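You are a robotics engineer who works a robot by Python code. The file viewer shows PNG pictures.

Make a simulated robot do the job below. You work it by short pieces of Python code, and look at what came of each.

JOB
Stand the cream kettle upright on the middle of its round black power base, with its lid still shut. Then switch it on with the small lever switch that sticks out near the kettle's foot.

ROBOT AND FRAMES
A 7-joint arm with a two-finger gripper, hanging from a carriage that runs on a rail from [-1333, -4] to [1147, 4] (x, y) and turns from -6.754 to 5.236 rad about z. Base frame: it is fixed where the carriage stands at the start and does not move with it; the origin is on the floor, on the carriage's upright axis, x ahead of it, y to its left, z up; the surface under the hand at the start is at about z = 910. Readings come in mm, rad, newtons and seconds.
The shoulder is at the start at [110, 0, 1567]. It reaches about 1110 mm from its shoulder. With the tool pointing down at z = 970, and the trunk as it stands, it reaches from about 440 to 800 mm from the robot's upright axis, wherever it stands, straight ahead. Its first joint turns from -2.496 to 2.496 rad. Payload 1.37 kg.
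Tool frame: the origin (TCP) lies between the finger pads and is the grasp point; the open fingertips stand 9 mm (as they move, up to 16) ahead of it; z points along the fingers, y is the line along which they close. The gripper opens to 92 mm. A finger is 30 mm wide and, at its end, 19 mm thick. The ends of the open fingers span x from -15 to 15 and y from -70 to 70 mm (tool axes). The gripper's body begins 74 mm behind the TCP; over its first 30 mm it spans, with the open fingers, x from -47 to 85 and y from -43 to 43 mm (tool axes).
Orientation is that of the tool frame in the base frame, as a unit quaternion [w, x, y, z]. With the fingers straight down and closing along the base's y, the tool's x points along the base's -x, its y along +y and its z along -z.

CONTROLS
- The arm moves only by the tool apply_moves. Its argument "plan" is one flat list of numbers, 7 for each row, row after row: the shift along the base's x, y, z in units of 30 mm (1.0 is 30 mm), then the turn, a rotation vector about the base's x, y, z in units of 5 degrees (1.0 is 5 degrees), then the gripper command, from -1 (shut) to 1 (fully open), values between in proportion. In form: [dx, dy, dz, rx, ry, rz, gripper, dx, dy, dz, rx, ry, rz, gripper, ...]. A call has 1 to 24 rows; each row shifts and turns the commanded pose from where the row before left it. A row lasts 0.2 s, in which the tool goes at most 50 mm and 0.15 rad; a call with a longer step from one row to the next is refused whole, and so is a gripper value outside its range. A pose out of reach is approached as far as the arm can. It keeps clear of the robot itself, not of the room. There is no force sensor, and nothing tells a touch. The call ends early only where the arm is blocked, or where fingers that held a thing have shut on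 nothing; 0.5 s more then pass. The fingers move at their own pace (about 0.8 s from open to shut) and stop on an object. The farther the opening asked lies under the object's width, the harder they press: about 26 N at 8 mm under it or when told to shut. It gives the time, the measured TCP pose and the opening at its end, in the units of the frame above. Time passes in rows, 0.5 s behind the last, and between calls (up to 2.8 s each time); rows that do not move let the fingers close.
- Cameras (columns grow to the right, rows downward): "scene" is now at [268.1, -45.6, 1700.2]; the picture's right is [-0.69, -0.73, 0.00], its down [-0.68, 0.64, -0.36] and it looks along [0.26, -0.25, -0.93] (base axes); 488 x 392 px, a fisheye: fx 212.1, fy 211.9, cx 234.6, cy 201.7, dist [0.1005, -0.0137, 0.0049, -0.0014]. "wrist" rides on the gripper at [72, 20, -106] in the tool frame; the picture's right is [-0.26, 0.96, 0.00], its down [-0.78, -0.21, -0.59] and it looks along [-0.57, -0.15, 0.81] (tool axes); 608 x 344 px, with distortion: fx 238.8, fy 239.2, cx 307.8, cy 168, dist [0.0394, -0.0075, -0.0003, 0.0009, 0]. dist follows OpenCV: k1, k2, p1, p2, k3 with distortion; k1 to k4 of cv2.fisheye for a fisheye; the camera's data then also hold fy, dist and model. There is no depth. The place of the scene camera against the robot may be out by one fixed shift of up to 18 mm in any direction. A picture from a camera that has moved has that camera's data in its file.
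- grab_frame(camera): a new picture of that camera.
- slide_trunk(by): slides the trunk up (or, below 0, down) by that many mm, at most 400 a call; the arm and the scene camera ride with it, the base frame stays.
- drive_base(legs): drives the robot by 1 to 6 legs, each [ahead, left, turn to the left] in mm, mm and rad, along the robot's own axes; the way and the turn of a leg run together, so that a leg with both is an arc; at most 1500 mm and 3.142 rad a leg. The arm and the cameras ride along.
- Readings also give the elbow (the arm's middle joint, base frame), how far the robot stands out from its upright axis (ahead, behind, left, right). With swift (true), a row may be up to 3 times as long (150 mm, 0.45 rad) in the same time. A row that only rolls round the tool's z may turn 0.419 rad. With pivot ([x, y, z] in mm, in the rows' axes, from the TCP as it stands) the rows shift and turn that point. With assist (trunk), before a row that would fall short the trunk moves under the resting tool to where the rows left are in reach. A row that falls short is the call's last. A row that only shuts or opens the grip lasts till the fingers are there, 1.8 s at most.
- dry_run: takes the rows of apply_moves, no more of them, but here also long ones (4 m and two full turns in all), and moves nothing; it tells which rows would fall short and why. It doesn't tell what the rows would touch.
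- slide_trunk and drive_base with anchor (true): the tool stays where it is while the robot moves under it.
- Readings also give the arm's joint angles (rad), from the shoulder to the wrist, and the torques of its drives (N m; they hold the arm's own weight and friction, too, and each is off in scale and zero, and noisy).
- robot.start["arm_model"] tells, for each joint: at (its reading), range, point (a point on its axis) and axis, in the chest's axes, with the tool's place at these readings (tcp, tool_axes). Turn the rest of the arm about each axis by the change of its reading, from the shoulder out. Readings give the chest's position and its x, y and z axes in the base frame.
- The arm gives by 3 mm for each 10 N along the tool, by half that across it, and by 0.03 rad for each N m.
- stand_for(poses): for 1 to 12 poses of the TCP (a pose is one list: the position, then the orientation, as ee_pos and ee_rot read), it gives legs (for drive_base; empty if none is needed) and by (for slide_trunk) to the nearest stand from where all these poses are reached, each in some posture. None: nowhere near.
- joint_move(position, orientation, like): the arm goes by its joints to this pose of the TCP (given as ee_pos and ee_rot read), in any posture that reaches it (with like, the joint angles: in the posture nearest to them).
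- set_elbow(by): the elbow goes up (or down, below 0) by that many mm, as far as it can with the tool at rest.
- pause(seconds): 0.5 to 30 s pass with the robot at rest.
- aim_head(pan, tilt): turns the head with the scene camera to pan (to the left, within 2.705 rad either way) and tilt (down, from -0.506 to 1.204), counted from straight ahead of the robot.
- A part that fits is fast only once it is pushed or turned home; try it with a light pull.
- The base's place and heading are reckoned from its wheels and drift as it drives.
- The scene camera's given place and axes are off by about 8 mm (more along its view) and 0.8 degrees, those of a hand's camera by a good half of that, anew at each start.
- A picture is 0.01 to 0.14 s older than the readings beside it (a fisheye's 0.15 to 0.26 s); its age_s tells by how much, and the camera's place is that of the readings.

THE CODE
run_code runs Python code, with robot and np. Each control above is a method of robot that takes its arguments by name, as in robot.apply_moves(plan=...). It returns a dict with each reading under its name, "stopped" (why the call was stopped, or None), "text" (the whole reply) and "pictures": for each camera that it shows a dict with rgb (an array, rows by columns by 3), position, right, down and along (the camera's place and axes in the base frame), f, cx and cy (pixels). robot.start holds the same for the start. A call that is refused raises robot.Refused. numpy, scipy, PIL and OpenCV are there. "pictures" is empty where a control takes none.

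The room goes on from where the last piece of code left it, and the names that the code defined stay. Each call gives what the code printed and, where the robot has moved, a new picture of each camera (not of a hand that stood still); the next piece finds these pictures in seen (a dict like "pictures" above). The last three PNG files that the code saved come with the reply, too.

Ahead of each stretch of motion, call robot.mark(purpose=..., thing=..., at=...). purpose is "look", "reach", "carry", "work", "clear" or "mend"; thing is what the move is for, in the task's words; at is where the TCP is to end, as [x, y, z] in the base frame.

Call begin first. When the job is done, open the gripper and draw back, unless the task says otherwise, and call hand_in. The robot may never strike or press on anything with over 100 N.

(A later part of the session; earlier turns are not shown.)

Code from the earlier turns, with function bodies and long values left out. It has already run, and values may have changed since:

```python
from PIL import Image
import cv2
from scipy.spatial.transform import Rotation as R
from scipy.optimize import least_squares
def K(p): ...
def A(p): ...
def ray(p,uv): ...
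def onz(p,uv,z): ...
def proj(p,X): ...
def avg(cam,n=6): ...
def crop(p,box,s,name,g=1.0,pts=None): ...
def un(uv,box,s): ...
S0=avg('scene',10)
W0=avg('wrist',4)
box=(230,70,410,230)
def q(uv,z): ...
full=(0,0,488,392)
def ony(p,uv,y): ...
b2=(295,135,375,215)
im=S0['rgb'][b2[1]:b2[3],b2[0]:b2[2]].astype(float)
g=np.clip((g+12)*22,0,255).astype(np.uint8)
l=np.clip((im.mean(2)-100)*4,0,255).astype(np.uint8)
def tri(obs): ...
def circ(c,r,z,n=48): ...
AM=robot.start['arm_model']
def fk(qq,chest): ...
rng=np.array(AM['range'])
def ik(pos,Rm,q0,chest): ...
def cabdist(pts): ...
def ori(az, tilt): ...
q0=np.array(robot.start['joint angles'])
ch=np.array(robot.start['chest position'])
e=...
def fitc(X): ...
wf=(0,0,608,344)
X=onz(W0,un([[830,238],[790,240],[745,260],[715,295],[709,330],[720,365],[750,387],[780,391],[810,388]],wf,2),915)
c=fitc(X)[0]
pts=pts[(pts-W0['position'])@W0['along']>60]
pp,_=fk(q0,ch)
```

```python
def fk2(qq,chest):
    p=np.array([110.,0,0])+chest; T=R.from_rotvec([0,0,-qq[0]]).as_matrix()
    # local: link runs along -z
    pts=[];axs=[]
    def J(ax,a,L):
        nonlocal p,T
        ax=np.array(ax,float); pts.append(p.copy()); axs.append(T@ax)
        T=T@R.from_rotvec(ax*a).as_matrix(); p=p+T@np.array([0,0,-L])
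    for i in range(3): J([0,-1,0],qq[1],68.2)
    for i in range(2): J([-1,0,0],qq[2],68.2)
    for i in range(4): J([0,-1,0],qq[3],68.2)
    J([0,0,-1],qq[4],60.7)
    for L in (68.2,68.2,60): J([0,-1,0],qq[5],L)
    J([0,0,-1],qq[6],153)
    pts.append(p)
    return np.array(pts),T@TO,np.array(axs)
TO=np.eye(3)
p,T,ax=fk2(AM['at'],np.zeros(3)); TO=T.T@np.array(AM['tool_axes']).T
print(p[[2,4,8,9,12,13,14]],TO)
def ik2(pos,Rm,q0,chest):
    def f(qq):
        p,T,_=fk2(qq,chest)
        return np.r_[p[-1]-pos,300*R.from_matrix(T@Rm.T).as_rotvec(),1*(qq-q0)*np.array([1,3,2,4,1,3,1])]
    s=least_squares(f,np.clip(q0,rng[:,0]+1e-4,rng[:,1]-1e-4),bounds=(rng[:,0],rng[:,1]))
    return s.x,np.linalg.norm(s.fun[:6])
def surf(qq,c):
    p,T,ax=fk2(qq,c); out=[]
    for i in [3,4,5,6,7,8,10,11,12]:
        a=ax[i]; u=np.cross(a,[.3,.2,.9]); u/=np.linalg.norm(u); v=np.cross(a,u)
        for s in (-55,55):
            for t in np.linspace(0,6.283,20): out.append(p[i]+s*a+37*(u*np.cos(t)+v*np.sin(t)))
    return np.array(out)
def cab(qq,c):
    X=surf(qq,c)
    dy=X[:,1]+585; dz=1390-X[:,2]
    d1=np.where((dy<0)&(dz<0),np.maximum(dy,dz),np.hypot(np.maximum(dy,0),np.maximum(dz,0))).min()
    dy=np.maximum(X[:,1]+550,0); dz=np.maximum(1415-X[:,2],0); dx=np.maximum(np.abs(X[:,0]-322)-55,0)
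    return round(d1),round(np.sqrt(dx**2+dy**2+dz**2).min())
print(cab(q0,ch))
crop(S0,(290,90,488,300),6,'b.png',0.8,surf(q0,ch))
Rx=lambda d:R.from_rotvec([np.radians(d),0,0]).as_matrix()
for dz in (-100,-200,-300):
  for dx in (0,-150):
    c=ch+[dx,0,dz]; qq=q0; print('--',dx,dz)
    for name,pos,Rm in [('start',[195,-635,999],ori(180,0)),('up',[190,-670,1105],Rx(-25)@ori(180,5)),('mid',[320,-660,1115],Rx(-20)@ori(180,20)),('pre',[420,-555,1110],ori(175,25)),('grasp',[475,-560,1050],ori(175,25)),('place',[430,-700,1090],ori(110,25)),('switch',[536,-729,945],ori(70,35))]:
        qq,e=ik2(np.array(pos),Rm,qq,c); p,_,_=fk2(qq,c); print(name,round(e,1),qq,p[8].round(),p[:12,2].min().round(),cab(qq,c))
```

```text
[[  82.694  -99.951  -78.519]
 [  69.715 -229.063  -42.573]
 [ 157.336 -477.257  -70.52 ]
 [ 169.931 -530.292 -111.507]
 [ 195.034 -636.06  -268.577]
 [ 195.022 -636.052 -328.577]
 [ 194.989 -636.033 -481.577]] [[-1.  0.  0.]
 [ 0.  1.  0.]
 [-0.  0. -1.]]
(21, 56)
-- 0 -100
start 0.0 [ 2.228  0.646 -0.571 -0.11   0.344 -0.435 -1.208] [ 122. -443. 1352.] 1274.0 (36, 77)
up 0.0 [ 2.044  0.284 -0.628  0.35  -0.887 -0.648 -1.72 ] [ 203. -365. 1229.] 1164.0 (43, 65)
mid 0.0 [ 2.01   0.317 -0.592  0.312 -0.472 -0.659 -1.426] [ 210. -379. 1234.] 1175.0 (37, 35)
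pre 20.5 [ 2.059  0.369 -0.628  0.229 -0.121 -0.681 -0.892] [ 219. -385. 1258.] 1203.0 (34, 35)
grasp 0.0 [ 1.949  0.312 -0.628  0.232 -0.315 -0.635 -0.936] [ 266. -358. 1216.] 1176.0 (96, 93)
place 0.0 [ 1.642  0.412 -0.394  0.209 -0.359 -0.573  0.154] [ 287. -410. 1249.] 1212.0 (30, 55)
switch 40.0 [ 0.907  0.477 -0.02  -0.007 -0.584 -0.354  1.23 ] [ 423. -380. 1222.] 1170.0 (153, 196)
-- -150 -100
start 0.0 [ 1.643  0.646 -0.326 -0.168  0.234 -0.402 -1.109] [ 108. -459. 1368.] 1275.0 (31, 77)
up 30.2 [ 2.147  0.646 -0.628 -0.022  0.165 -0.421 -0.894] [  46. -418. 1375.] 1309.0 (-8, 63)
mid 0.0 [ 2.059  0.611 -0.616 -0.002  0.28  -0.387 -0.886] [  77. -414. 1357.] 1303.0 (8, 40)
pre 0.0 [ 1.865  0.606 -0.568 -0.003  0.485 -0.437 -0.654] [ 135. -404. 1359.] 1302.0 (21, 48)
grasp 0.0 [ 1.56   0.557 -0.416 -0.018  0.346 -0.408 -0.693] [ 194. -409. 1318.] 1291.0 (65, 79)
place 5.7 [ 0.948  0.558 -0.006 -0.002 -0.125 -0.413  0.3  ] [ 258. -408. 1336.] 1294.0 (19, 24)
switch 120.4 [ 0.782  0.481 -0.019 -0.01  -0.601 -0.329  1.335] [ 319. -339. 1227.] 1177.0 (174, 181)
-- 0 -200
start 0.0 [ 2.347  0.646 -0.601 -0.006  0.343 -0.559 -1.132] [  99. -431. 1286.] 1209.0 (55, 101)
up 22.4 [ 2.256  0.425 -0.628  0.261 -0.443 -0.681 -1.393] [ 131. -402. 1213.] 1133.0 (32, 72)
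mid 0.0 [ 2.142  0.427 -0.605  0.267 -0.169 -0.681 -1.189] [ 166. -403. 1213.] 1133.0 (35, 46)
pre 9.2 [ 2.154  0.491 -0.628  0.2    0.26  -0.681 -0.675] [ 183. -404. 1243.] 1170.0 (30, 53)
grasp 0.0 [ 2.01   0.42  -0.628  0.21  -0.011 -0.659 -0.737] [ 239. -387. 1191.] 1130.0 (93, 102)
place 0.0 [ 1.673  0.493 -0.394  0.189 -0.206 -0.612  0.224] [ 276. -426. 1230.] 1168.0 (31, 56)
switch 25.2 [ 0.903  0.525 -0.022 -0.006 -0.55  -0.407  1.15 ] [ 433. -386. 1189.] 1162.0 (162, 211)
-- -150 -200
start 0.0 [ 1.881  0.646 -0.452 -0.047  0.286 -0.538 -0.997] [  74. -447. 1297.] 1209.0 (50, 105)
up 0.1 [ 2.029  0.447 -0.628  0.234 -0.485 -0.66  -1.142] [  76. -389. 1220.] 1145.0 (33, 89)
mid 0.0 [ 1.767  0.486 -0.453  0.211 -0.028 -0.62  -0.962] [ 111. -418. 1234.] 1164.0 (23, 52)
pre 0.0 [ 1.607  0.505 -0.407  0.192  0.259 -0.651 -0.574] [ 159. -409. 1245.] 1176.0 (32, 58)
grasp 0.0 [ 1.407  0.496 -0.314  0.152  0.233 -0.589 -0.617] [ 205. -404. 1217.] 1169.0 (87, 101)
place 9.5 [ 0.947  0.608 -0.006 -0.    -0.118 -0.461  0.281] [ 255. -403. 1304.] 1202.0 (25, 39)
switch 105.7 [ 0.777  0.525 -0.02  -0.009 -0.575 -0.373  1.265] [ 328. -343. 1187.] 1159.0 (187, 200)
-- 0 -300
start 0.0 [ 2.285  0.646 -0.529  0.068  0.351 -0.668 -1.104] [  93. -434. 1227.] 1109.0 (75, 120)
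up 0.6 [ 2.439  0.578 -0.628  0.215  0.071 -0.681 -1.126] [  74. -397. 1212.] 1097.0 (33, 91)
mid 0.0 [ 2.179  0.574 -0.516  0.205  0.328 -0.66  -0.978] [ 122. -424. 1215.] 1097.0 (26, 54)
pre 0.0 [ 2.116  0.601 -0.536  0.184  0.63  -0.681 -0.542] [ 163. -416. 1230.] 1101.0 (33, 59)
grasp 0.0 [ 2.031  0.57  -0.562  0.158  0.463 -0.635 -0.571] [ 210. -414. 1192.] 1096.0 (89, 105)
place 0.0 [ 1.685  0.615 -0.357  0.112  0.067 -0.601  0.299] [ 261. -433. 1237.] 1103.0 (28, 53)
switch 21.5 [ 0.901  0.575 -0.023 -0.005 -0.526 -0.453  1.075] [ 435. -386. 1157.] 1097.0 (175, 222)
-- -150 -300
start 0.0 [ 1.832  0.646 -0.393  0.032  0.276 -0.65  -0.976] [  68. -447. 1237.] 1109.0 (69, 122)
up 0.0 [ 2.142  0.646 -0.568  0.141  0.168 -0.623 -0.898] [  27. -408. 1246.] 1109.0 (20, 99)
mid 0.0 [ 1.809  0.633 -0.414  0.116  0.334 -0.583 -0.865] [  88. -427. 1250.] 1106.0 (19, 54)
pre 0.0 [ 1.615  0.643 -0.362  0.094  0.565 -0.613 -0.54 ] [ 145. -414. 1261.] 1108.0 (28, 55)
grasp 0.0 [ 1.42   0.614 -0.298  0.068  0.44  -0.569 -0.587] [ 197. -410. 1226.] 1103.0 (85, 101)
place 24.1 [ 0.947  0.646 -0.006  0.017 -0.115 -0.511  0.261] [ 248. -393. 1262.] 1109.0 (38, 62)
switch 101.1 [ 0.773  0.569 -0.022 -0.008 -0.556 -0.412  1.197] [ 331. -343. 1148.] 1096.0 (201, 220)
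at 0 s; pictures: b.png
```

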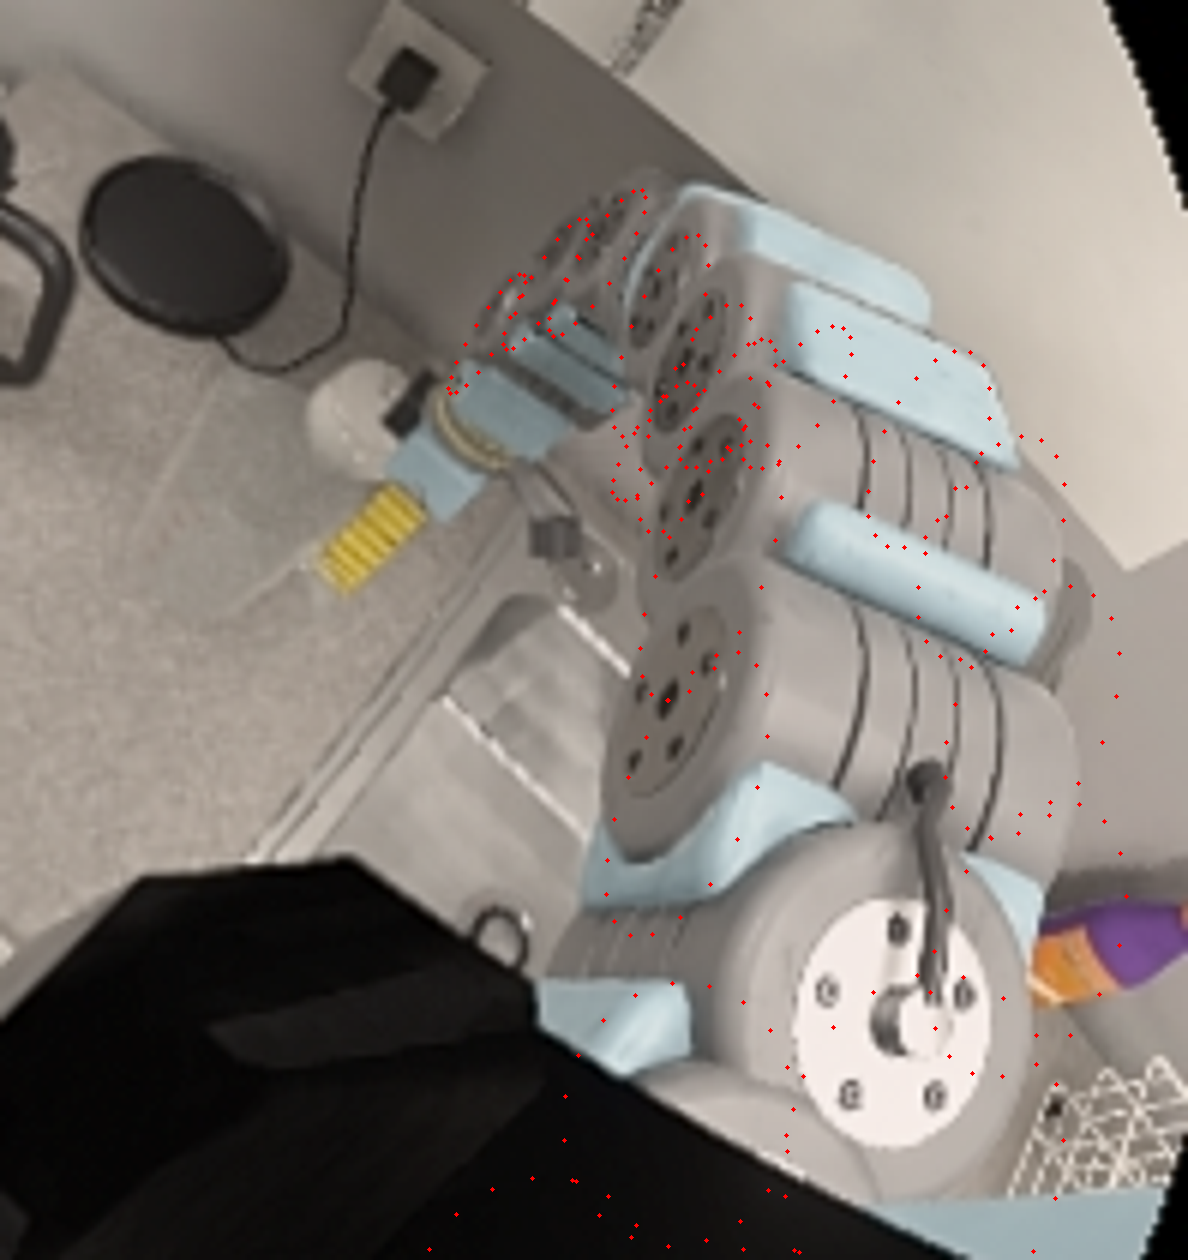

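```python
from scipy.spatial.transform import Slerp
print('soap',onz(S0,[[388,187]],910),onz(S0,[[382,178.7]],1000),onz(S0,[[382,178.7]],1050))
def pose(r):
    w,x,y,z=r['ee_rot']; return np.array(r['ee_pos'],float),R.from_quat([x,y,z,w]).as_matrix()
def path(cur,wps,step=30,rstep=6):
    out=[];p0,R0=cur
    for w in wps:
        p1,R1=np.array(w[0],float),w[1]; st=w[2] if len(w)>2 else step
        rv=R.from_matrix(R1@R0.T).as_rotvec()
        n=int(max(1,np.ceil(np.linalg.norm(p1-p0)/st),np.ceil(np.degrees(np.linalg.norm(rv))/rstep)))
        for i in range(1,n+1): out.append((p0+(p1-p0)*i/n,R.from_rotvec(rv*i/n).as_matrix()@R0))
        p0,R0=p1,R1
    return out
def rows(cur,ps,g):
    out=[];p0,R0=cur; g=np.broadcast_to(g,len(ps))
    for (p1,R1),gi in zip(ps,g):
        out+=list((p1-p0)/30)+list(np.degrees(R.from_matrix(R1@R0.T).as_rotvec())/5)+[gi]; p0,R0=p1,R1
    return [float(v) for v in out]
def sim(ps,qq,c):
    for p,Rm in ps:
        qq,e=ik2(p,Rm,np.array(qq),np.array(c)); print(p.round(),round(e,1),qq,cab(qq,np.array(c)))
    return qq
def show(r):
    global last
    last=r; print(r['text'])
    p,T,_=fk2(r['joint angles'],np.array(r['chest position'])); print('fk',p[-1],'cab',cab(r['joint angles'],np.array(r['chest position'])))
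cur=pose(robot.start)
ps=path(cur,[([187,-660,1015],Rx(-7)@ori(180,0)),([195,-750,1080],Rx(-35)@ori(180,0))])
qq=sim(ps,q0,ch)
print(robot.dry_run(plan=rows(cur,ps,1))['text'])
for dz in (-70,-140,-220): qq=sim(ps[-1:],qq,ch+[0,0,dz])
ps2=path(ps[-1],[([330,-720,1110],Rx(-25)@ori(180,20)),([420,-560,1115],ori(175,30))])
sim(ps2,qq,ch+[0,0,-220])
```

```text
soap [[  46.357 -835.243  910.   ]] [[ 113.158 -757.032 1000.   ]] [[ 124.222 -706.23  1050.   ]]
[ 191. -647. 1007.] 0.0 [ 1.867  0.627 -0.348 -0.231  0.233 -0.282 -1.341] (13, 52)
[ 187. -660. 1015.] 0.0 [ 1.892  0.637 -0.37  -0.239  0.259 -0.258 -1.346] (8, 50)
[ 189. -678. 1028.] 0.0 [ 2.     0.646 -0.459 -0.226  0.287 -0.238 -1.288] (2, 47)
[ 190. -696. 1041.] 0.0 [ 2.115  0.646 -0.54  -0.201  0.251 -0.227 -1.194] (3, 50)
[ 192. -714. 1054.] 0.0 [ 2.184  0.646 -0.588 -0.186  0.184 -0.209 -1.104] (1, 55)
[ 193. -732. 1067.] 0.0 [ 2.225  0.646 -0.617 -0.178  0.094 -0.186 -1.005] (6, 63)
[ 195. -750. 1080.] 0.9 [ 2.235  0.646 -0.628 -0.177 -0.026 -0.159 -0.889] (5, 74)
every row is in reach
[ 195. -750. 1080.] 18.8 [ 2.298  0.646 -0.628 -0.105  0.045 -0.258 -0.996] (9, 74)
[ 195. -750. 1080.] 23.9 [ 2.35   0.646 -0.628 -0.035  0.072 -0.351 -1.044] (18, 83)
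[ 195. -750. 1080.] 0.1 [ 2.269  0.444 -0.628  0.202 -0.5   -0.566 -1.305] (65, 108)
[ 222. -744. 1086.] 0.0 [ 2.229  0.455 -0.604  0.207 -0.392 -0.579 -1.281] (56, 94)
[ 249. -738. 1092.] 0.0 [ 2.186  0.465 -0.576  0.209 -0.281 -0.59  -1.252] (50, 81)
[ 276. -732. 1098.] 0.0 [ 2.141  0.475 -0.545  0.21  -0.168 -0.597 -1.222] (45, 70)
[ 303. -726. 1104.] 0.0 [ 2.092  0.484 -0.511  0.209 -0.055 -0.6   -1.191] (42, 60)
[ 330. -720. 1110.] 0.0 [ 2.042  0.493 -0.476  0.205  0.058 -0.6   -1.162] (33, 52)
[ 343. -697. 1111.] 0.0 [ 2.063  0.491 -0.501  0.211  0.08  -0.62  -1.096] (36, 47)
[ 356. -674. 1111.] 0.0 [ 2.083  0.488 -0.525  0.217  0.105 -0.638 -1.029] (36, 44)
[ 369. -651. 1112.] 0.0 [ 2.1    0.485 -0.547  0.222  0.131 -0.654 -0.961] (35, 44)
[ 381. -629. 1113.] 0.0 [ 2.116  0.48  -0.569  0.227  0.157 -0.668 -0.892] (36, 46)
[ 394. -606. 1114.] 0.0 [ 2.13   0.474 -0.591  0.232  0.183 -0.68  -0.823] (38, 51)
[ 407. -583. 1114.] 0.0 [ 2.169  0.476 -0.622  0.226  0.229 -0.681 -0.746] (41, 57)
[ 420. -560. 1115.] 4.4 [ 2.176  0.481 -0.628  0.219  0.304 -0.681 -0.669] (43, 59)
at 0 s; pictures: scene, wrist
```

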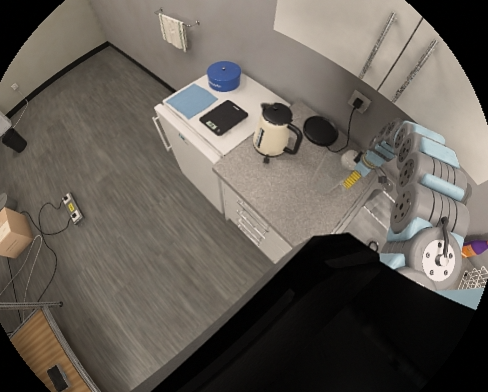

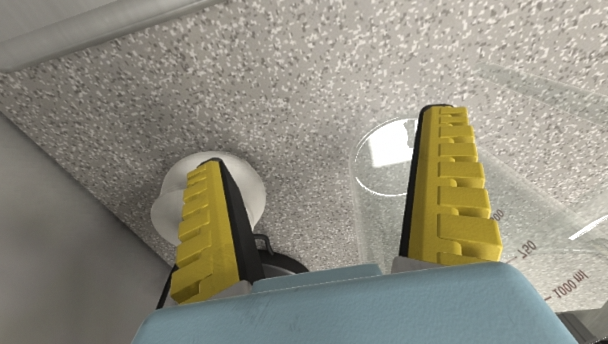

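```python
robot.mark(purpose='reach',thing='cream kettle',at=[475,-560,1050])
r=robot.drive_base(legs=[[-50,0,0]]); show(r)
if r['stopped'] is None:
    r=robot.slide_trunk(by=-220,anchor=True); show(r)
```

```text
t: 1.2
ee_pos: [143.9, -636.3, 999.6]
ee_rot: [-0.001, 0.001, 1.0, 0.0]
opening: 91.6
joint angles: [1.838, 0.614, -0.321, -0.22, 0.204, -0.309, -1.337]
joint torques: [-0.19, 18.88, 3.39, 1.46, 0.12, -0.01, -0.02]
elbow: [106.0, -477.3, 1410.8]
trunk travel left (down, up): [-398.0, 183.0]
robot x, y, heading: [-48.3, 0.8, -0.0]
stands out: [342.0, 140.0, 100.0, 707.0]
chest position: [-48.8, -0.5, 1482.6]
chest axes: [[1.0, -0.0017, 0.0], [0.0017, 1.0, 0.0], [0.0, 0.0, 1.0]]
head pan, tilt: [-0.757, 1.201]
fk [ 145.581 -633.657  998.57 ] cab (21, 92)
t: 7.2
ee_pos: [143.6, -636.0, 999.9]
ee_rot: [-0.001, 0.001, 1.0, 0.0]
opening: 91.6
joint angles: [2.337, 0.654, -0.59, 0.0, 0.367, -0.572, -1.129]
joint torques: [-0.35, 12.39, 7.06, 2.86, 0.21, 0.04, -0.08]
elbow: [48.2, -432.4, 1281.7]
trunk travel left (down, up): [-178.0, 403.0]
robot x, y, heading: [-48.5, 0.8, -0.0]
stands out: [342.0, 140.0, 109.0, 707.0]
chest position: [-49.3, -0.3, 1263.7]
chest axes: [[1.0, -0.0017, 0.0], [0.0017, 1.0, 0.0], [0.0, 0.0, 1.0]]
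head pan, tilt: [-0.757, 1.201]
fk [ 146.141 -635.946  999.295] cab (57, 137)
at 7 s; pictures: scene, wrist
```

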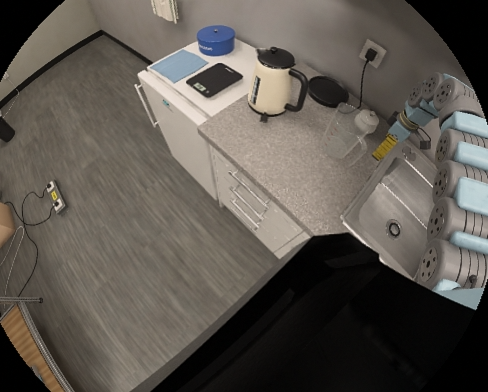

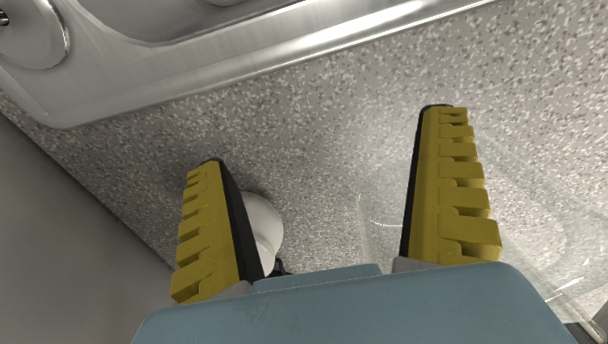

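```python
S1=avg('scene',10); W1=avg('wrist',4)
print({a:b for a,b in S1.items() if a!='rgb'})
bx1=(235,25,445,185)
crop(S1,bx1,7,'a.png',0.8)
crop(S1,(240,0,488,300),4,'b.png',0.8)
crop(W1,wf,2,'c.png')
```

```text
{'position': array([ 218.5,  -46. , 1482.5]), 'right': array([-0.689, -0.725,  0.   ]), 'down': array([-0.676,  0.642, -0.362]), 'along': array([ 0.263, -0.25 , -0.932]), 'f': 212.1, 'cx': 234.6, 'cy': 201.7, 'fy': 211.9, 'dist': array([ 0.101, -0.014,  0.005, -0.001]), 'model': 'fisheye', 'age_s': 0.211}
at 7 s; pictures: a.png, b.png, c.png
```

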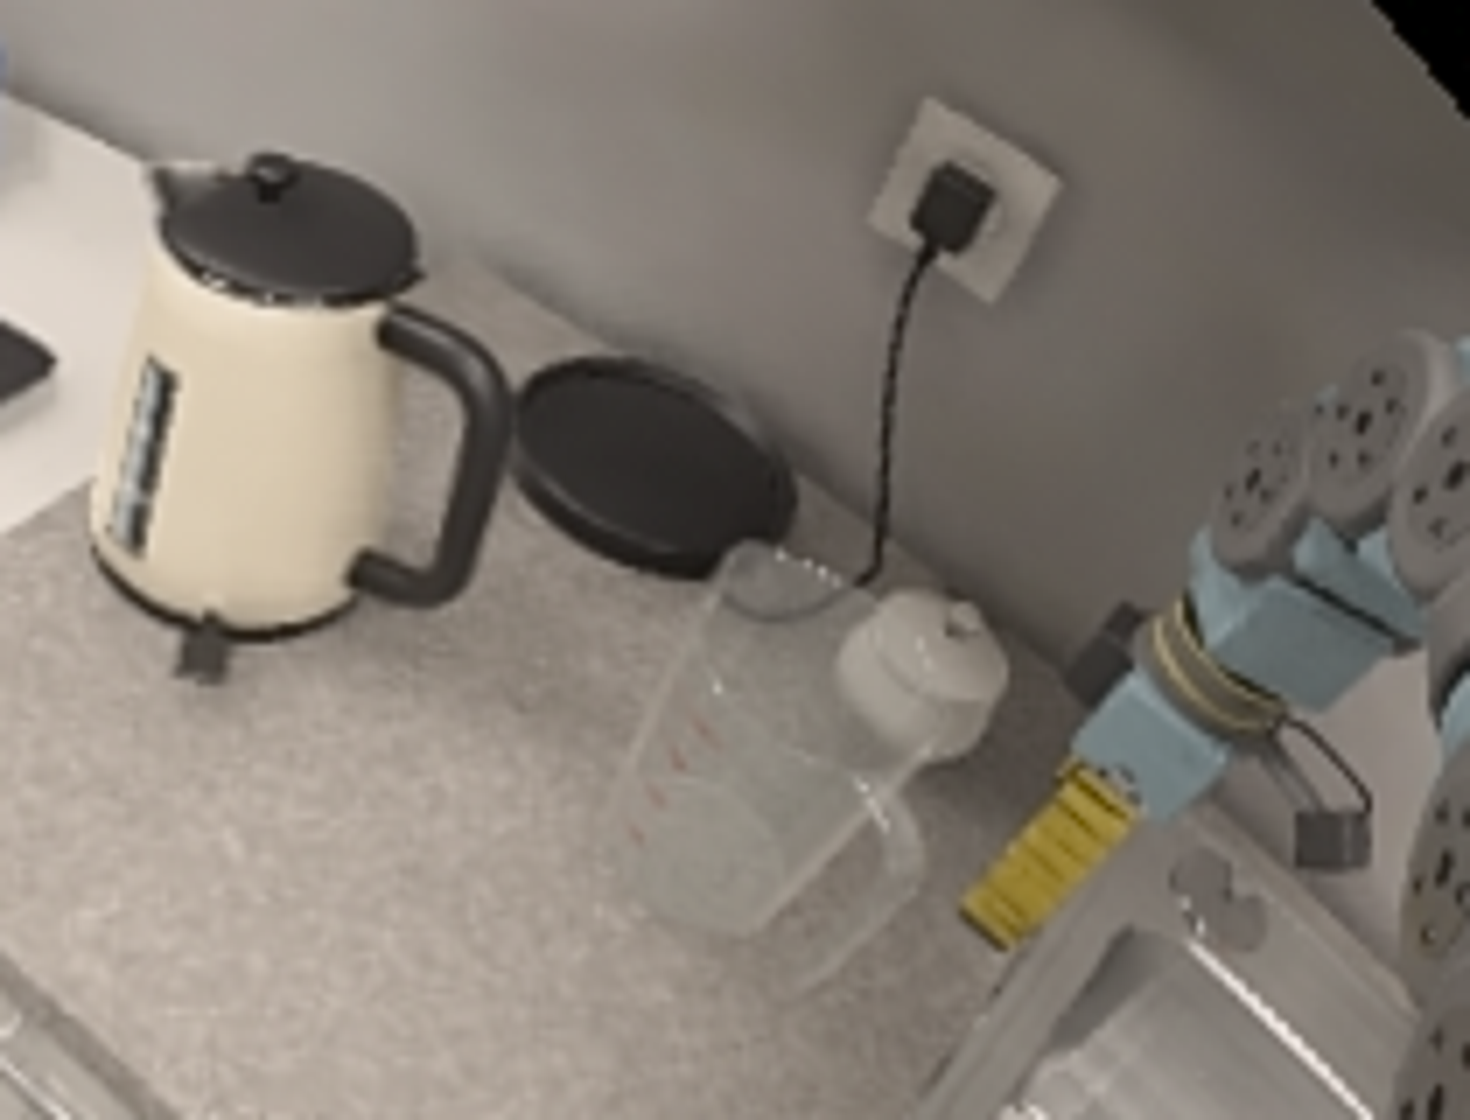

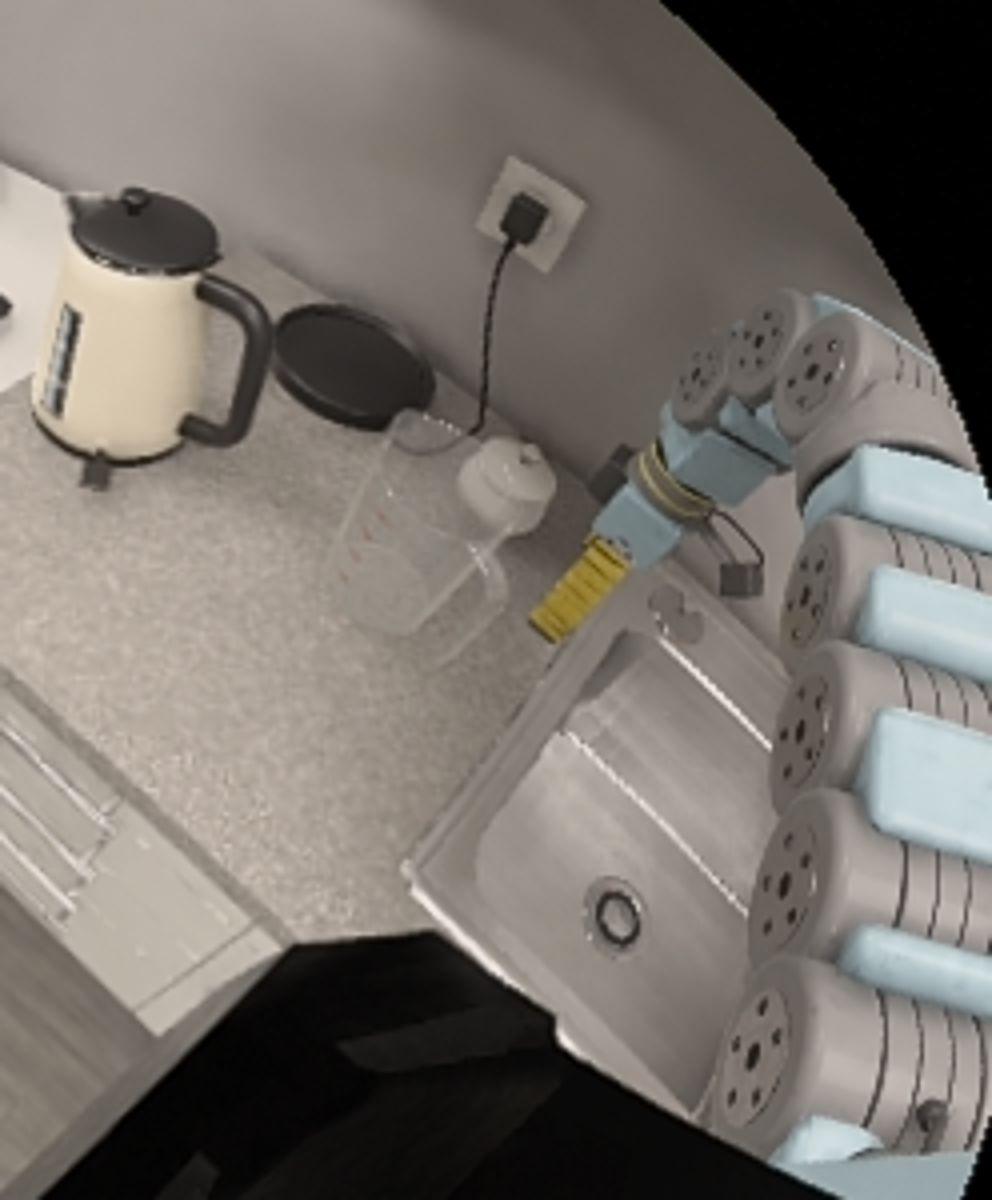

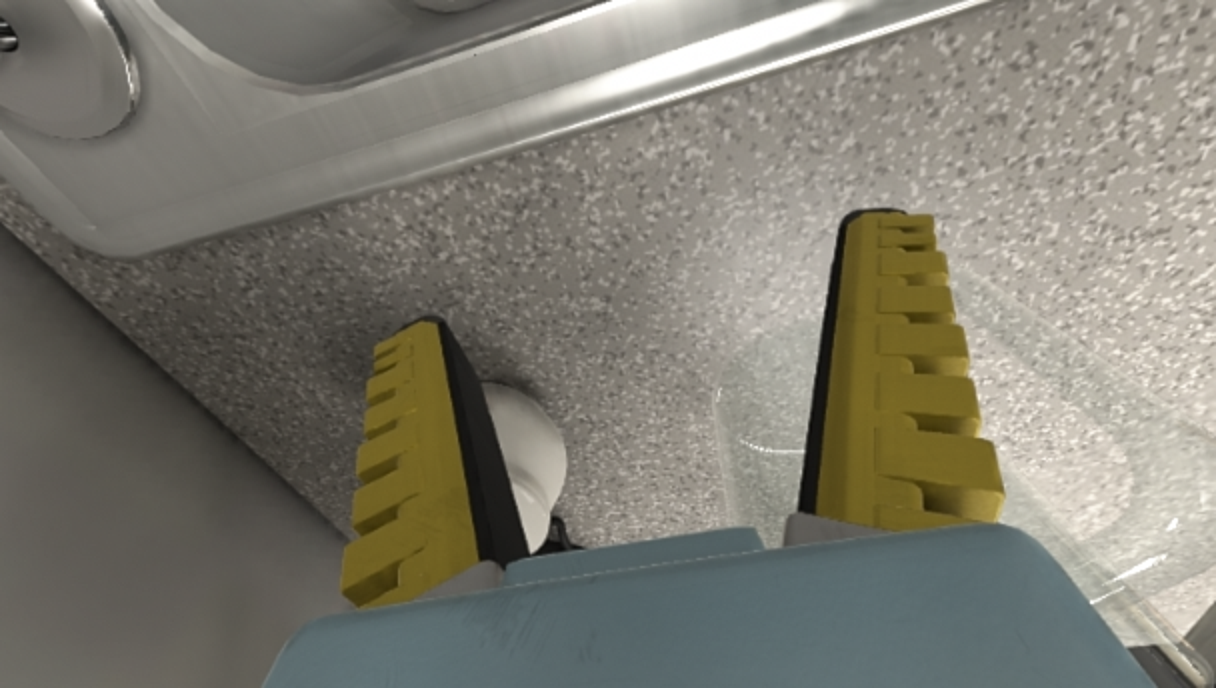

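```python
def t2(n,a,b): print(n,*tri([(S0,un(a,box,7)),(S1,un(b,bx1,7))]))
t2('sock1',[878,138],[927,96]); t2('sock2',[990,215],[1063,182]); t2('sock3',[928,303],[992,302]); t2('sock4',[826,225],[866,217])
t2('knob',[318,262],[270,168]); t2('spout',[218,238],[145,170]); t2('hinge',[438,352],[424,275])
t2('switch',[254,634],[203,658])
t2('handle root top',[410,390],[388,325]); t2('handle root low',[385,552],[360,568]); t2('handle low corner',[445,575],[435,587]); t2('handle top corner',[485,445],[483,380])
t2('corner',[475,205],[470,255])
print('finger',proj(S1,[[143.6+15,-636+70,991],[143.6-15,-636+70,991]]),un([[961,912],[1003,950]],bx1,7), onz(S1,un([[961,912],[1003,950]],bx1,7),991))
print('finger',onz(S0,un([[792,800],[824,832]],box,7),990))
t2('jugspout',[700,570],[740,543])
for z in (1050,1070,1090): print(z,fitc(onz(S1,un([[715,685],[765,745],[860,785],[930,750],[840,580],[710,620]],bx1,7),z)),onz(S1,un([[740,543]],bx1,7),z))
for z in (990,1010,1030): print(onz(S1,un([[962,612]],bx1,7),z))
print('kettle foot',fitc(onz(S1,un([[92,555],[115,588],[160,620],[240,640],[290,637],[330,623],[355,603]],bx1,7),910)))
print('kettle foot',fitc(onz(S0,un([[166,530],[185,562],[220,590],[280,607],[320,604],[355,592]],box,7),910)))
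```

```text
sock1 [ 441.135 -914.002 1158.4  ] [array([0.3, 0.1]), array([-0.4, -0.1])]
sock2 [ 360.091 -928.094 1151.613] [array([0.3, 0.1]), array([-0.4, -0.1])]
sock3 [ 362.186 -929.382 1069.678] [array([0.3, 0.1]), array([-0.4, -0.1])]
sock4 [ 445.987 -925.242 1074.067] [array([0.2, 0. ]), array([-0.2, -0. ])]
knob [ 601.299 -570.359 1130.329] [array([ 0.2, -0. ]), array([-0.3,  0. ])]
spout [ 671.525 -570.162 1098.373] [array([-0., -0.]), array([0., 0.])]
hinge [ 527.438 -592.865 1104.205] [array([0.4, 0. ]), array([-0.5, -0. ])]
switch [ 535.111 -485.829  921.361] [array([ 0.2, -0. ]), array([-0.3,  0. ])]
handle root top [ 529.882 -577.759 1082.091] [array([ 0.2, -0. ]), array([-0.3,  0. ])]
handle root low [ 515.091 -583.42   937.874] [array([ 0.1, -0. ]), array([-0.2,  0. ])]
handle low corner [ 473.586 -588.374  952.658] [array([0.2, 0. ]), array([-0.2, -0. ])]
handle top corner [ 476.871 -577.302 1084.017] [array([0.2, 0. ]), array([-0.2, -0. ])]
corner [ 693.751 -934.802  899.857] [array([1.2, 0.1]), array([-1.4, -0.1])]
finger [[372.573 163.698]
 [379.924 170.264]] [[371.786 154.786]
 [377.786 160.214]] [[ 177.092 -594.005  991.   ]
 [ 151.986 -593.336  991.   ]]
finger [[ 228.753 -600.014  990.   ]
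 [ 203.169 -598.302  990.   ]]
jugspout [ 354.367 -634.854 1046.783] [array([-0.6, -0.2]), array([0.7, 0.2])]
1050 (array([ 287.256, -592.854,   59.203]), np.float64(4.710413418529768)) [[ 355.37  -628.837 1050.   ]]
1070 (array([ 284.077, -567.566,   56.465]), np.float64(4.492590836250763)) [[ 349.04  -601.885 1070.   ]]
1090 (array([ 280.897, -542.278,   53.727]), np.float64(4.274768254092415)) [[ 342.711 -574.933 1090.   ]]
[[ 268.038 -777.627  990.   ]]
[[ 266.026 -747.916 1010.   ]]
[[ 264.014 -718.205 1030.   ]]
kettle foot (array([ 592.31 , -575.925,   79.164]), np.float64(0.3800275537840889))
kettle foot (array([ 595.104, -576.922,   78.724]), np.float64(0.5073262291089122))
at 7 s; pictures: none, as the robot has not moved
```

```python
q1=np.array(last['joint angles']); ch1=np.array(last['chest position'])
def corr(p,v):
    p=dict(p); M=A(p)@R.from_rotvec(v[3:6]).as_matrix()
    p['position']=p['position']+v[:3]; p['right'],p['down'],p['along']=M.T; return p
obsd=[(S1,q1,ch1,i,un(uv,(240,0),4)) for i,uv in zip([12,11,10,8,7,6,5],[(697,374),(758,341),(812,371),(805,595),(800,730),(785,884),(752,1057)])]
obsd+=[(S0,q0,ch,i,un(uv,(290,90),6)) for i,uv in zip([11,10,8,7,6,5],[(555,250),(603,216),(660,292),(686,360),(696,493),(670,700)])]
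def f(v,pr=False):
    o=[]
    for S,qq,c,i,uv in obsd:
        p,T,ax=fk2(qq,c); a=ax[i]*np.sign(ax[i][0])
        e=proj(corr(S,v),p[i]+a*(v[6] if i>9 else v[7]))[0]-uv; o+=list(e)
        if pr: print(i,e)
    e=(proj(corr(S1,v),[[143.6+15,-636+v[8],v[9]],[143.6-15,-636+v[8],v[9]]])-un([[961,912],[1003,950]],bx1,7)).ravel(); o+=list(e)
    if pr: print(e)
    e=(proj(corr(S1,v),[[272.7,-568,912]])-un([[700,858]],bx1,7)).ravel(); o+=list(e*.5)
    if pr: print(e)
    return np.r_[o,v[:3]/20,v[3:6]/0.02,(v[8]-67)/4,(v[9]-993)/4]
s=least_squares(f,np.r_[np.zeros(6),45,55,67,993],x_scale=[1,1,1,.001,.001,.001,1,1,1,1]); print(s.x); f(s.x,True); VS=s.x[:6]
```

```text
[-21.323  22.289  12.203  -0.02   -0.007  -0.013  43.166  44.502  67.109
 992.408]
12 [-0.34  -0.651]
11 [ 0.354 -0.331]
10 [-0.238 -0.179]
8 [-0.37  -0.009]
7 [-0.205  0.178]
6 [-0.377  0.412]
5 [ 0.185 -0.176]
11 [-0.252  0.006]
10 [-0.135  2.039]
8 [-0.325 -1.066]
7 [ 0.338 -0.146]
6 [0.374 0.459]
5 [ 0.496 -0.134]
[-0.351 -0.39   0.745  0.626]
[-0.225 -1.859]
at 7 s; pictures: none, as the robot has not moved
```

```python
C0,C1=corr(S0,VS),corr(S1,VS)
def t2(n,a,b): print(n,*tri([(C0,un(a,box,7)),(C1,un(b,bx1,7))]))
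t2('sock1',[878,138],[927,96]); t2('sock3',[928,303],[992,302])
t2('knob',[318,262],[270,168]); t2('spout',[218,238],[145,170]); t2('hinge',[438,352],[424,275])
t2('switch',[254,634],[203,658])
t2('handle root top',[410,390],[388,325]); t2('handle root low',[385,552],[360,568]); t2('handle low corner',[445,575],[435,587]); t2('handle top corner',[485,445],[483,380])
t2('jugspout',[700,570],[740,543])
for z in (1050,1060,1070): print(z,fitc(onz(C1,un([[715,685],[765,745],[860,785],[930,750],[840,580],[710,620]],bx1,7),z)),onz(C1,un([[740,543]],bx1,7),z))
print(onz(C1,un([[962,612]],bx1,7),990))
print('kettle foot',fitc(onz(C1,un([[92,555],[115,588],[160,620],[240,640],[290,637],[330,623],[355,603]],bx1,7),910)))
print('kettle foot',fitc(onz(C0,un([[166,530],[185,562],[220,590],[280,607],[320,604],[355,592]],box,7),910)))
e=un([[823,90],[960,155],[1080,230],[1135,272],[1220,340],[1432,553]],full,3)
for y in (-550,-590): print(ony(C0,e,y))
print('wall by wrist',onz(W1,un([[0,222],[180,390],[340,535]],wf,2),910),'scene',onz(C1,un([[470,255],[900,550],[1060,670]],bx1,7),910))
print('counter',onz(C0,un([[410,175],[0,690],[270,950],[0,490]],box,6),910))
print('base',onz(C0,un([[545,362]],box,6),922),onz(C1,un([[655,467]],bx1,7),922))
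for y in (-530,-560): print('handles',ony(C0,un([[1082,232],[1181,303]],full,3),y))
```

```text
sock1 [ 425.404 -877.04  1157.796] [array([ 0.1, -0. ]), array([-0.1, -0. ])]
sock3 [ 345.857 -891.022 1071.133] [array([0.1, 0. ]), array([-0.1, -0. ])]
knob [ 578.109 -531.231 1134.29 ] [array([ 0.2, -0. ]), array([-0.2,  0. ])]
spout [ 647.333 -529.636 1101.677] [array([-0.1, -0. ]), array([0.1, 0. ])]
hinge [ 504.607 -553.621 1109.574] [array([0.3, 0. ]), array([-0.4, -0. ])]
switch [ 506.524 -442.35   934.241] [array([ 0.2, -0. ]), array([-0.2,  0. ])]
handle root top [ 506.306 -537.93  1088.266] [array([ 0.1, -0. ]), array([-0.2,  0. ])]
handle root low [ 488.983 -539.881  948.03 ] [array([ 0., -0.]), array([-0.,  0.])]
handle low corner [ 448.319 -545.516  963.119] [array([ 0., -0.]), array([-0.1,  0. ])]
handle top corner [ 453.771 -537.976 1091.14 ] [array([ 0., -0.]), array([-0.1,  0. ])]
jugspout [ 332.951 -595.546 1055.601] [array([-0.8, -0.2]), array([1. , 0.2])]
1050 (array([ 268.767, -566.819,   58.885]), np.float64(3.93433210616449)) [[ 337.412 -600.499 1050.   ]]
1060 (array([ 267.158, -554.606,   57.561]), np.float64(3.845861036309529)) [[ 334.259 -587.529 1060.   ]]
1070 (array([ 265.548, -542.393,   56.237]), np.float64(3.7573899650755322)) [[ 331.105 -574.559 1070.   ]]
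[[ 250.965 -748.372  990.   ]]
kettle foot (array([ 572.218, -541.032,   79.865]), np.float64(0.3469882599185752))
kettle foot (array([ 572.112, -539.607,   79.35 ]), np.float64(0.5102449574097676))
[[ 650.04  -550.    1401.092]
 [ 489.127 -550.    1408.673]
 [ 363.148 -550.    1410.019]
 [ 306.054 -550.    1408.369]
 [ 218.74  -550.    1408.664]
 [ -27.009 -550.    1411.38 ]]
[[ 680.666 -590.    1377.449]
 [ 507.532 -590.    1385.606]
 [ 371.986 -590.    1387.054]
 [ 310.556 -590.    1385.278]
 [ 216.611 -590.    1385.596]
 [ -47.802 -590.    1388.519]]
wall by wrist [[  84.616 -890.417  910.   ]
 [ 182.331 -893.425  910.   ]
 [ 326.847 -893.082  910.   ]] scene [[ 659.346 -876.642  910.   ]
 [ 313.096 -874.476  910.   ]
 [ 192.35  -881.566  910.   ]]
counter [[ 669.966 -875.407  910.   ]
 [ 534.776 -257.307  910.   ]
 [ 278.96  -262.152  910.   ]
 [ 657.445 -367.901  910.   ]]
base [[ 452.732 -781.383  922.   ]] [[ 447.515 -777.77   922.   ]]
handles [[ 356.521 -530.    1421.041]
 [ 260.82  -530.    1423.354]]
handles [[ 363.018 -560.    1403.79 ]
 [ 261.651 -560.    1406.24 ]]
at 7 s; pictures: none, as the robot has not moved
```

```python
def surf(qq,c):
    p,T,ax=fk2(qq,c); out=[]
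    for i in [3,4,5,6,7,8,10,11,12]:
        a=ax[i]; u=np.cross(a,[.3,.2,.9]); u/=np.linalg.norm(u); v=np.cross(a,u)
        for s in (-45,0,45):
            for t in np.linspace(0,6.283,20): out.append(p[i]+s*a+37*(u*np.cos(t)+v*np.sin(t)))
    return np.array(out)
def cab(qq,c):
    X=surf(qq,c)
    dy=X[:,1]+555; dz=1390-X[:,2]
    d1=np.where((dy<0)&(dz<0),np.maximum(dy,dz),np.hypot(np.maximum(dy,0),np.maximum(dz,0))).min()
    dy=np.maximum(X[:,1]+520,0); dz=np.maximum(1412-X[:,2],0); dx=np.maximum(np.abs(X[:,0]-312)-60,0)
    return round(d1),round(np.sqrt(dx**2+dy**2+dz**2).min())
pW,RW=pose(last); camT=RW.T@(W1['position']-pW); camR=RW.T@A(W1); print(camT)
def wcam(p,Rm):
    w=dict(W1); w['position']=np.array(p)+Rm@camT; w['right'],w['down'],w['along']=(Rm@camR).T; return w
cur=pose(last)
mid=([315,-715,1085],Rx(-14)@ori(165,22))
ps=path(cur,[([180,-705,1060],Rx(-15)@ori(175,5)),mid])
qq=sim(ps,q1,ch1)
ps2=path(ps[-1],[([425,-558,1092],ori(181,27)),([475,-553,1045],ori(182,20))])
sim(ps2,qq,ch1)
print(robot.dry_run(plan=rows(cur,ps+ps2,1))['text'])
crop(wcam(*mid),wf,2,'a.png',1,circ([455,-792],87,930))
```

```text
[  71.551   17.857 -107.357]
[ 153. -653. 1015.] 0.0 [ 2.333  0.646 -0.584  0.017  0.334 -0.569 -1.099] (46, 121)
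[ 162. -670. 1030.] 0.0 [ 2.321  0.646 -0.577  0.024  0.325 -0.556 -1.074] (38, 111)
[ 171. -688. 1045.] 0.0 [ 2.305  0.646 -0.568  0.03   0.313 -0.542 -1.05 ] (30, 102)
[ 180. -705. 1060.] 0.0 [ 2.286  0.646 -0.559  0.034  0.298 -0.526 -1.027] (23, 93)
[ 207. -707. 1065.] 0.0 [ 2.254  0.641 -0.548  0.038  0.325 -0.519 -0.981] (25, 83)
[ 234. -709. 1070.] 0.0 [ 2.22   0.635 -0.538  0.04   0.348 -0.51  -0.935] (26, 75)
[ 261. -711. 1075.] 0.0 [ 2.187  0.629 -0.529  0.043  0.368 -0.499 -0.89 ] (28, 69)
[ 288. -713. 1080.] 0.0 [ 2.152  0.623 -0.519  0.046  0.385 -0.487 -0.846] (30, 64)
[ 315. -715. 1085.] 0.0 [ 2.117  0.616 -0.51   0.048  0.399 -0.473 -0.803] (34, 61)
[ 331. -693. 1086.] 0.0 [ 2.14   0.619 -0.535  0.053  0.439 -0.485 -0.795] (32, 55)
[ 346. -670. 1087.] 0.0 [ 2.157  0.622 -0.556  0.058  0.479 -0.496 -0.788] (30, 52)
[ 362. -648. 1088.] 0.0 [ 2.168  0.624 -0.573  0.063  0.517 -0.507 -0.78 ] (27, 49)
[ 378. -625. 1089.] 0.0 [ 2.173  0.625 -0.589  0.067  0.553 -0.517 -0.772] (27, 46)
[ 394. -603. 1090.] 0.0 [ 2.174  0.626 -0.602  0.071  0.589 -0.526 -0.764] (30, 44)
[ 409. -580. 1091.] 0.0 [ 2.169  0.626 -0.612  0.075  0.623 -0.535 -0.756] (33, 42)
[ 425. -558. 1092.] 0.0 [ 2.16   0.626 -0.621  0.078  0.656 -0.543 -0.748] (34, 42)
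[ 442. -556. 1076.] 0.0 [ 2.084  0.625 -0.604  0.065  0.61  -0.539 -0.745] (43, 53)
[ 458. -555. 1061.] 0.0 [ 2.     0.623 -0.581  0.052  0.562 -0.535 -0.743] (53, 62)
[ 475. -553. 1045.] 0.0 [ 1.907  0.62  -0.552  0.039  0.511 -0.532 -0.742] (59, 70)
every row is in reach
at 7 s; pictures: scene, wrist, a.png
```

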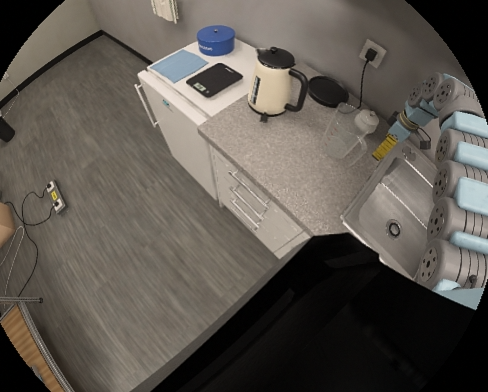

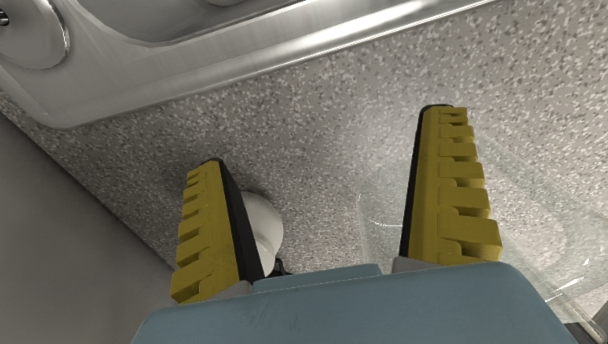

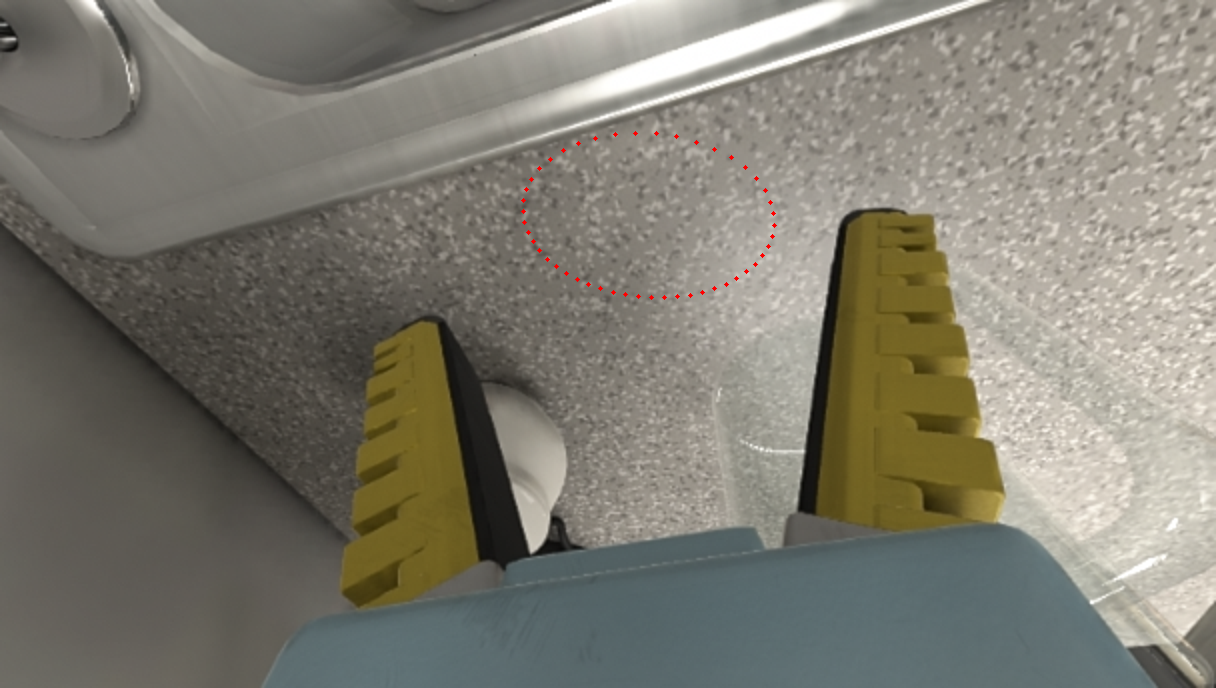

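```python
def boxpts(x,y,z,n=7): return np.array(np.meshgrid(np.linspace(*x,n),np.linspace(*y,n),np.linspace(*z,n))).reshape(3,-1).T
def hand(op=92):
    h=op/2
    return np.vstack([boxpts((-15,15),(h,h+26),(-74,10)),boxpts((-15,15),(-h-26,-h),(-74,10)),boxpts((-47,85),(-43,43),(-104,-74)),boxpts((55,95),(0,40),(-130,-85))])
def cyl(X,c,r,z): return np.hypot(np.maximum(np.hypot(X[:,0]-c[0],X[:,1]-c[1])-r,0),np.maximum(X[:,2]-z,0)).min()
def clr(ps,op=92):
    o=[]
    for p,Rm in ps:
        X=hand(op)@Rm.T+p
        o.append([min(cyl(X,(273,-568),61,1058),cyl(X,(328,-600),12,1058),cyl(X,(200,-528),22,1058)),cyl(X,(258,-765),52,995)])
    return np.array(o).round()
mid=([320,-730,1085],Rx(-14)@ori(165,22))
ps=path(cur,[([178,-722,1058],Rx(-17)@ori(175,6)),mid])
c=clr(ps); print(c.T); sim(ps,q1,ch1)
if c.min()>18:
    robot.mark(purpose='reach',thing='cream kettle',at=[475,-553,1045])
    r=robot.apply_moves(plan=rows(cur,ps,1)); show(r); cmd=ps[-1]
    W2=avg('wrist',4); S2=avg('scene',6); crop(W2,wf,2,'a.png',0.7)
```

```text
[[38. 41. 42. 49. 34. 28. 26. 29. 42.]
 [49. 49. 56. 66. 60. 59. 60. 68. 80.]]
[ 152. -658. 1014.] 0.0 [ 2.327  0.646 -0.579  0.015  0.333 -0.563 -1.107] (47, 123)
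[ 161. -679. 1029.] 0.0 [ 2.308  0.645 -0.566  0.02   0.32  -0.546 -1.09 ] (40, 114)
[ 169. -700. 1043.] 0.0 [ 2.285  0.643 -0.552  0.024  0.303 -0.527 -1.073] (34, 107)
[ 178. -722. 1058.] 0.0 [ 2.259  0.64  -0.537  0.028  0.282 -0.506 -1.056] (29, 100)
[ 206. -724. 1063.] 0.0 [ 2.213  0.636 -0.52   0.03   0.309 -0.502 -1.011] (29, 88)
[ 235. -725. 1069.] 0.0 [ 2.166  0.632 -0.503  0.031  0.334 -0.496 -0.967] (29, 78)
[ 263. -727. 1074.] 0.0 [ 2.118  0.627 -0.485  0.033  0.357 -0.488 -0.923] (28, 69)
[ 292. -728. 1080.] 0.0 [ 2.068  0.622 -0.468  0.034  0.377 -0.479 -0.881] (28, 63)
[ 320. -730. 1085.] 0.0 [ 2.017  0.617 -0.449  0.035  0.396 -0.468 -0.84 ] (28, 58)
t: 9.7
ee_pos: [320.5, -730.2, 1085.0]
ee_rot: [0.205, 0.102, 0.963, -0.143]
opening: 91.6
joint angles: [1.93, 0.545, -0.4, 0.122, 0.237, -0.543, -0.838]
joint torques: [2.17, 33.8, 1.83, -2.72, 0.78, 2.69, -0.06]
elbow: [119.8, -459.9, 1241.7]
joints allow a turn about the tool's z of: [3.84, -2.094]
trunk travel left (down, up): [-178.0, 403.0]
robot x, y, heading: [-48.5, 0.8, -0.0]
stands out: [404.0, 140.0, 100.0, 798.0]
chest position: [-50.0, -1.2, 1263.0]
chest axes: [[1.0, -0.0017, 0.0002], [0.0017, 1.0, -0.0002], [-0.0002, 0.0002, 1.0]]
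head pan, tilt: [-0.757, 1.201]
fk [ 319.463 -730.705 1086.234] cab (39, 62)
at 10 s; pictures: scene, wrist, a.png
```

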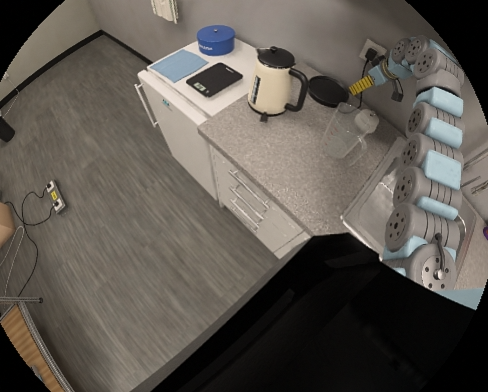

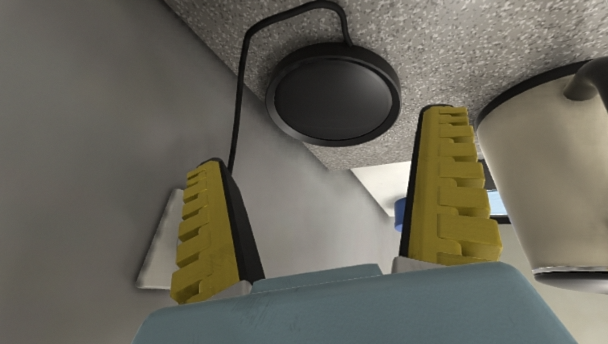

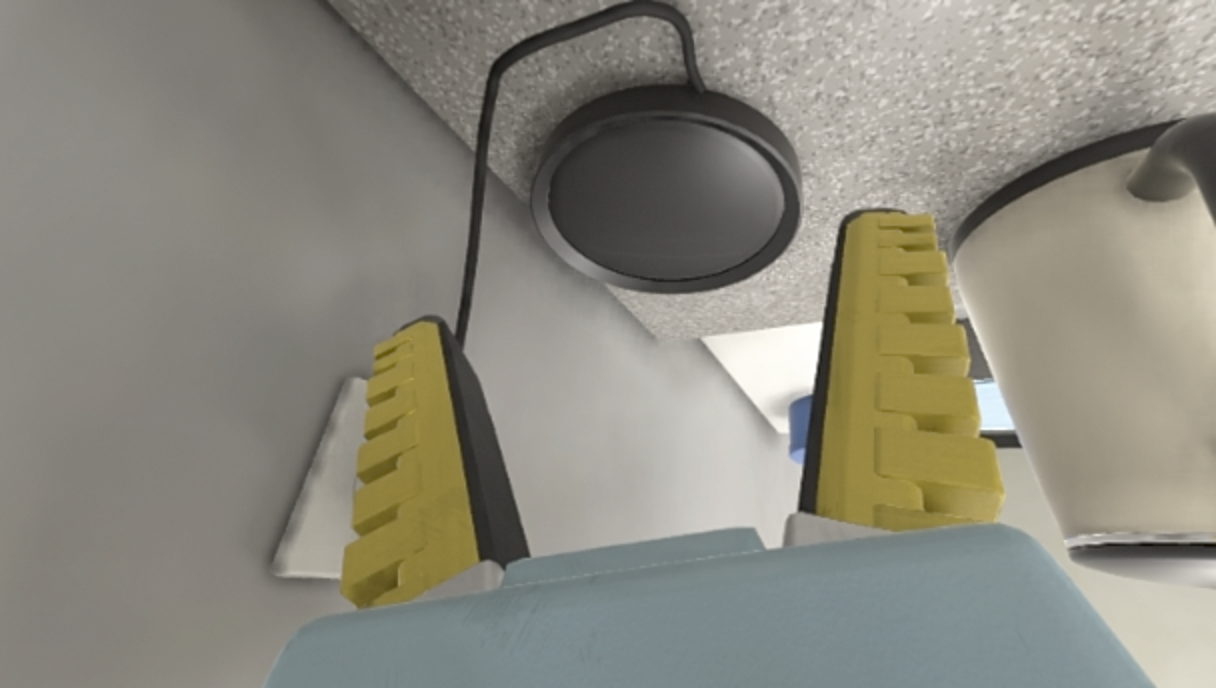

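```python
r2=last
bb=(255,30,415,155)
crop(W2,bb,8,'a.png',0.55)
bk=(460,45,608,150)
crop(W2,bk,8,'b.png',0.6)
```

```text
at 10 s; pictures: a.png, b.png
```

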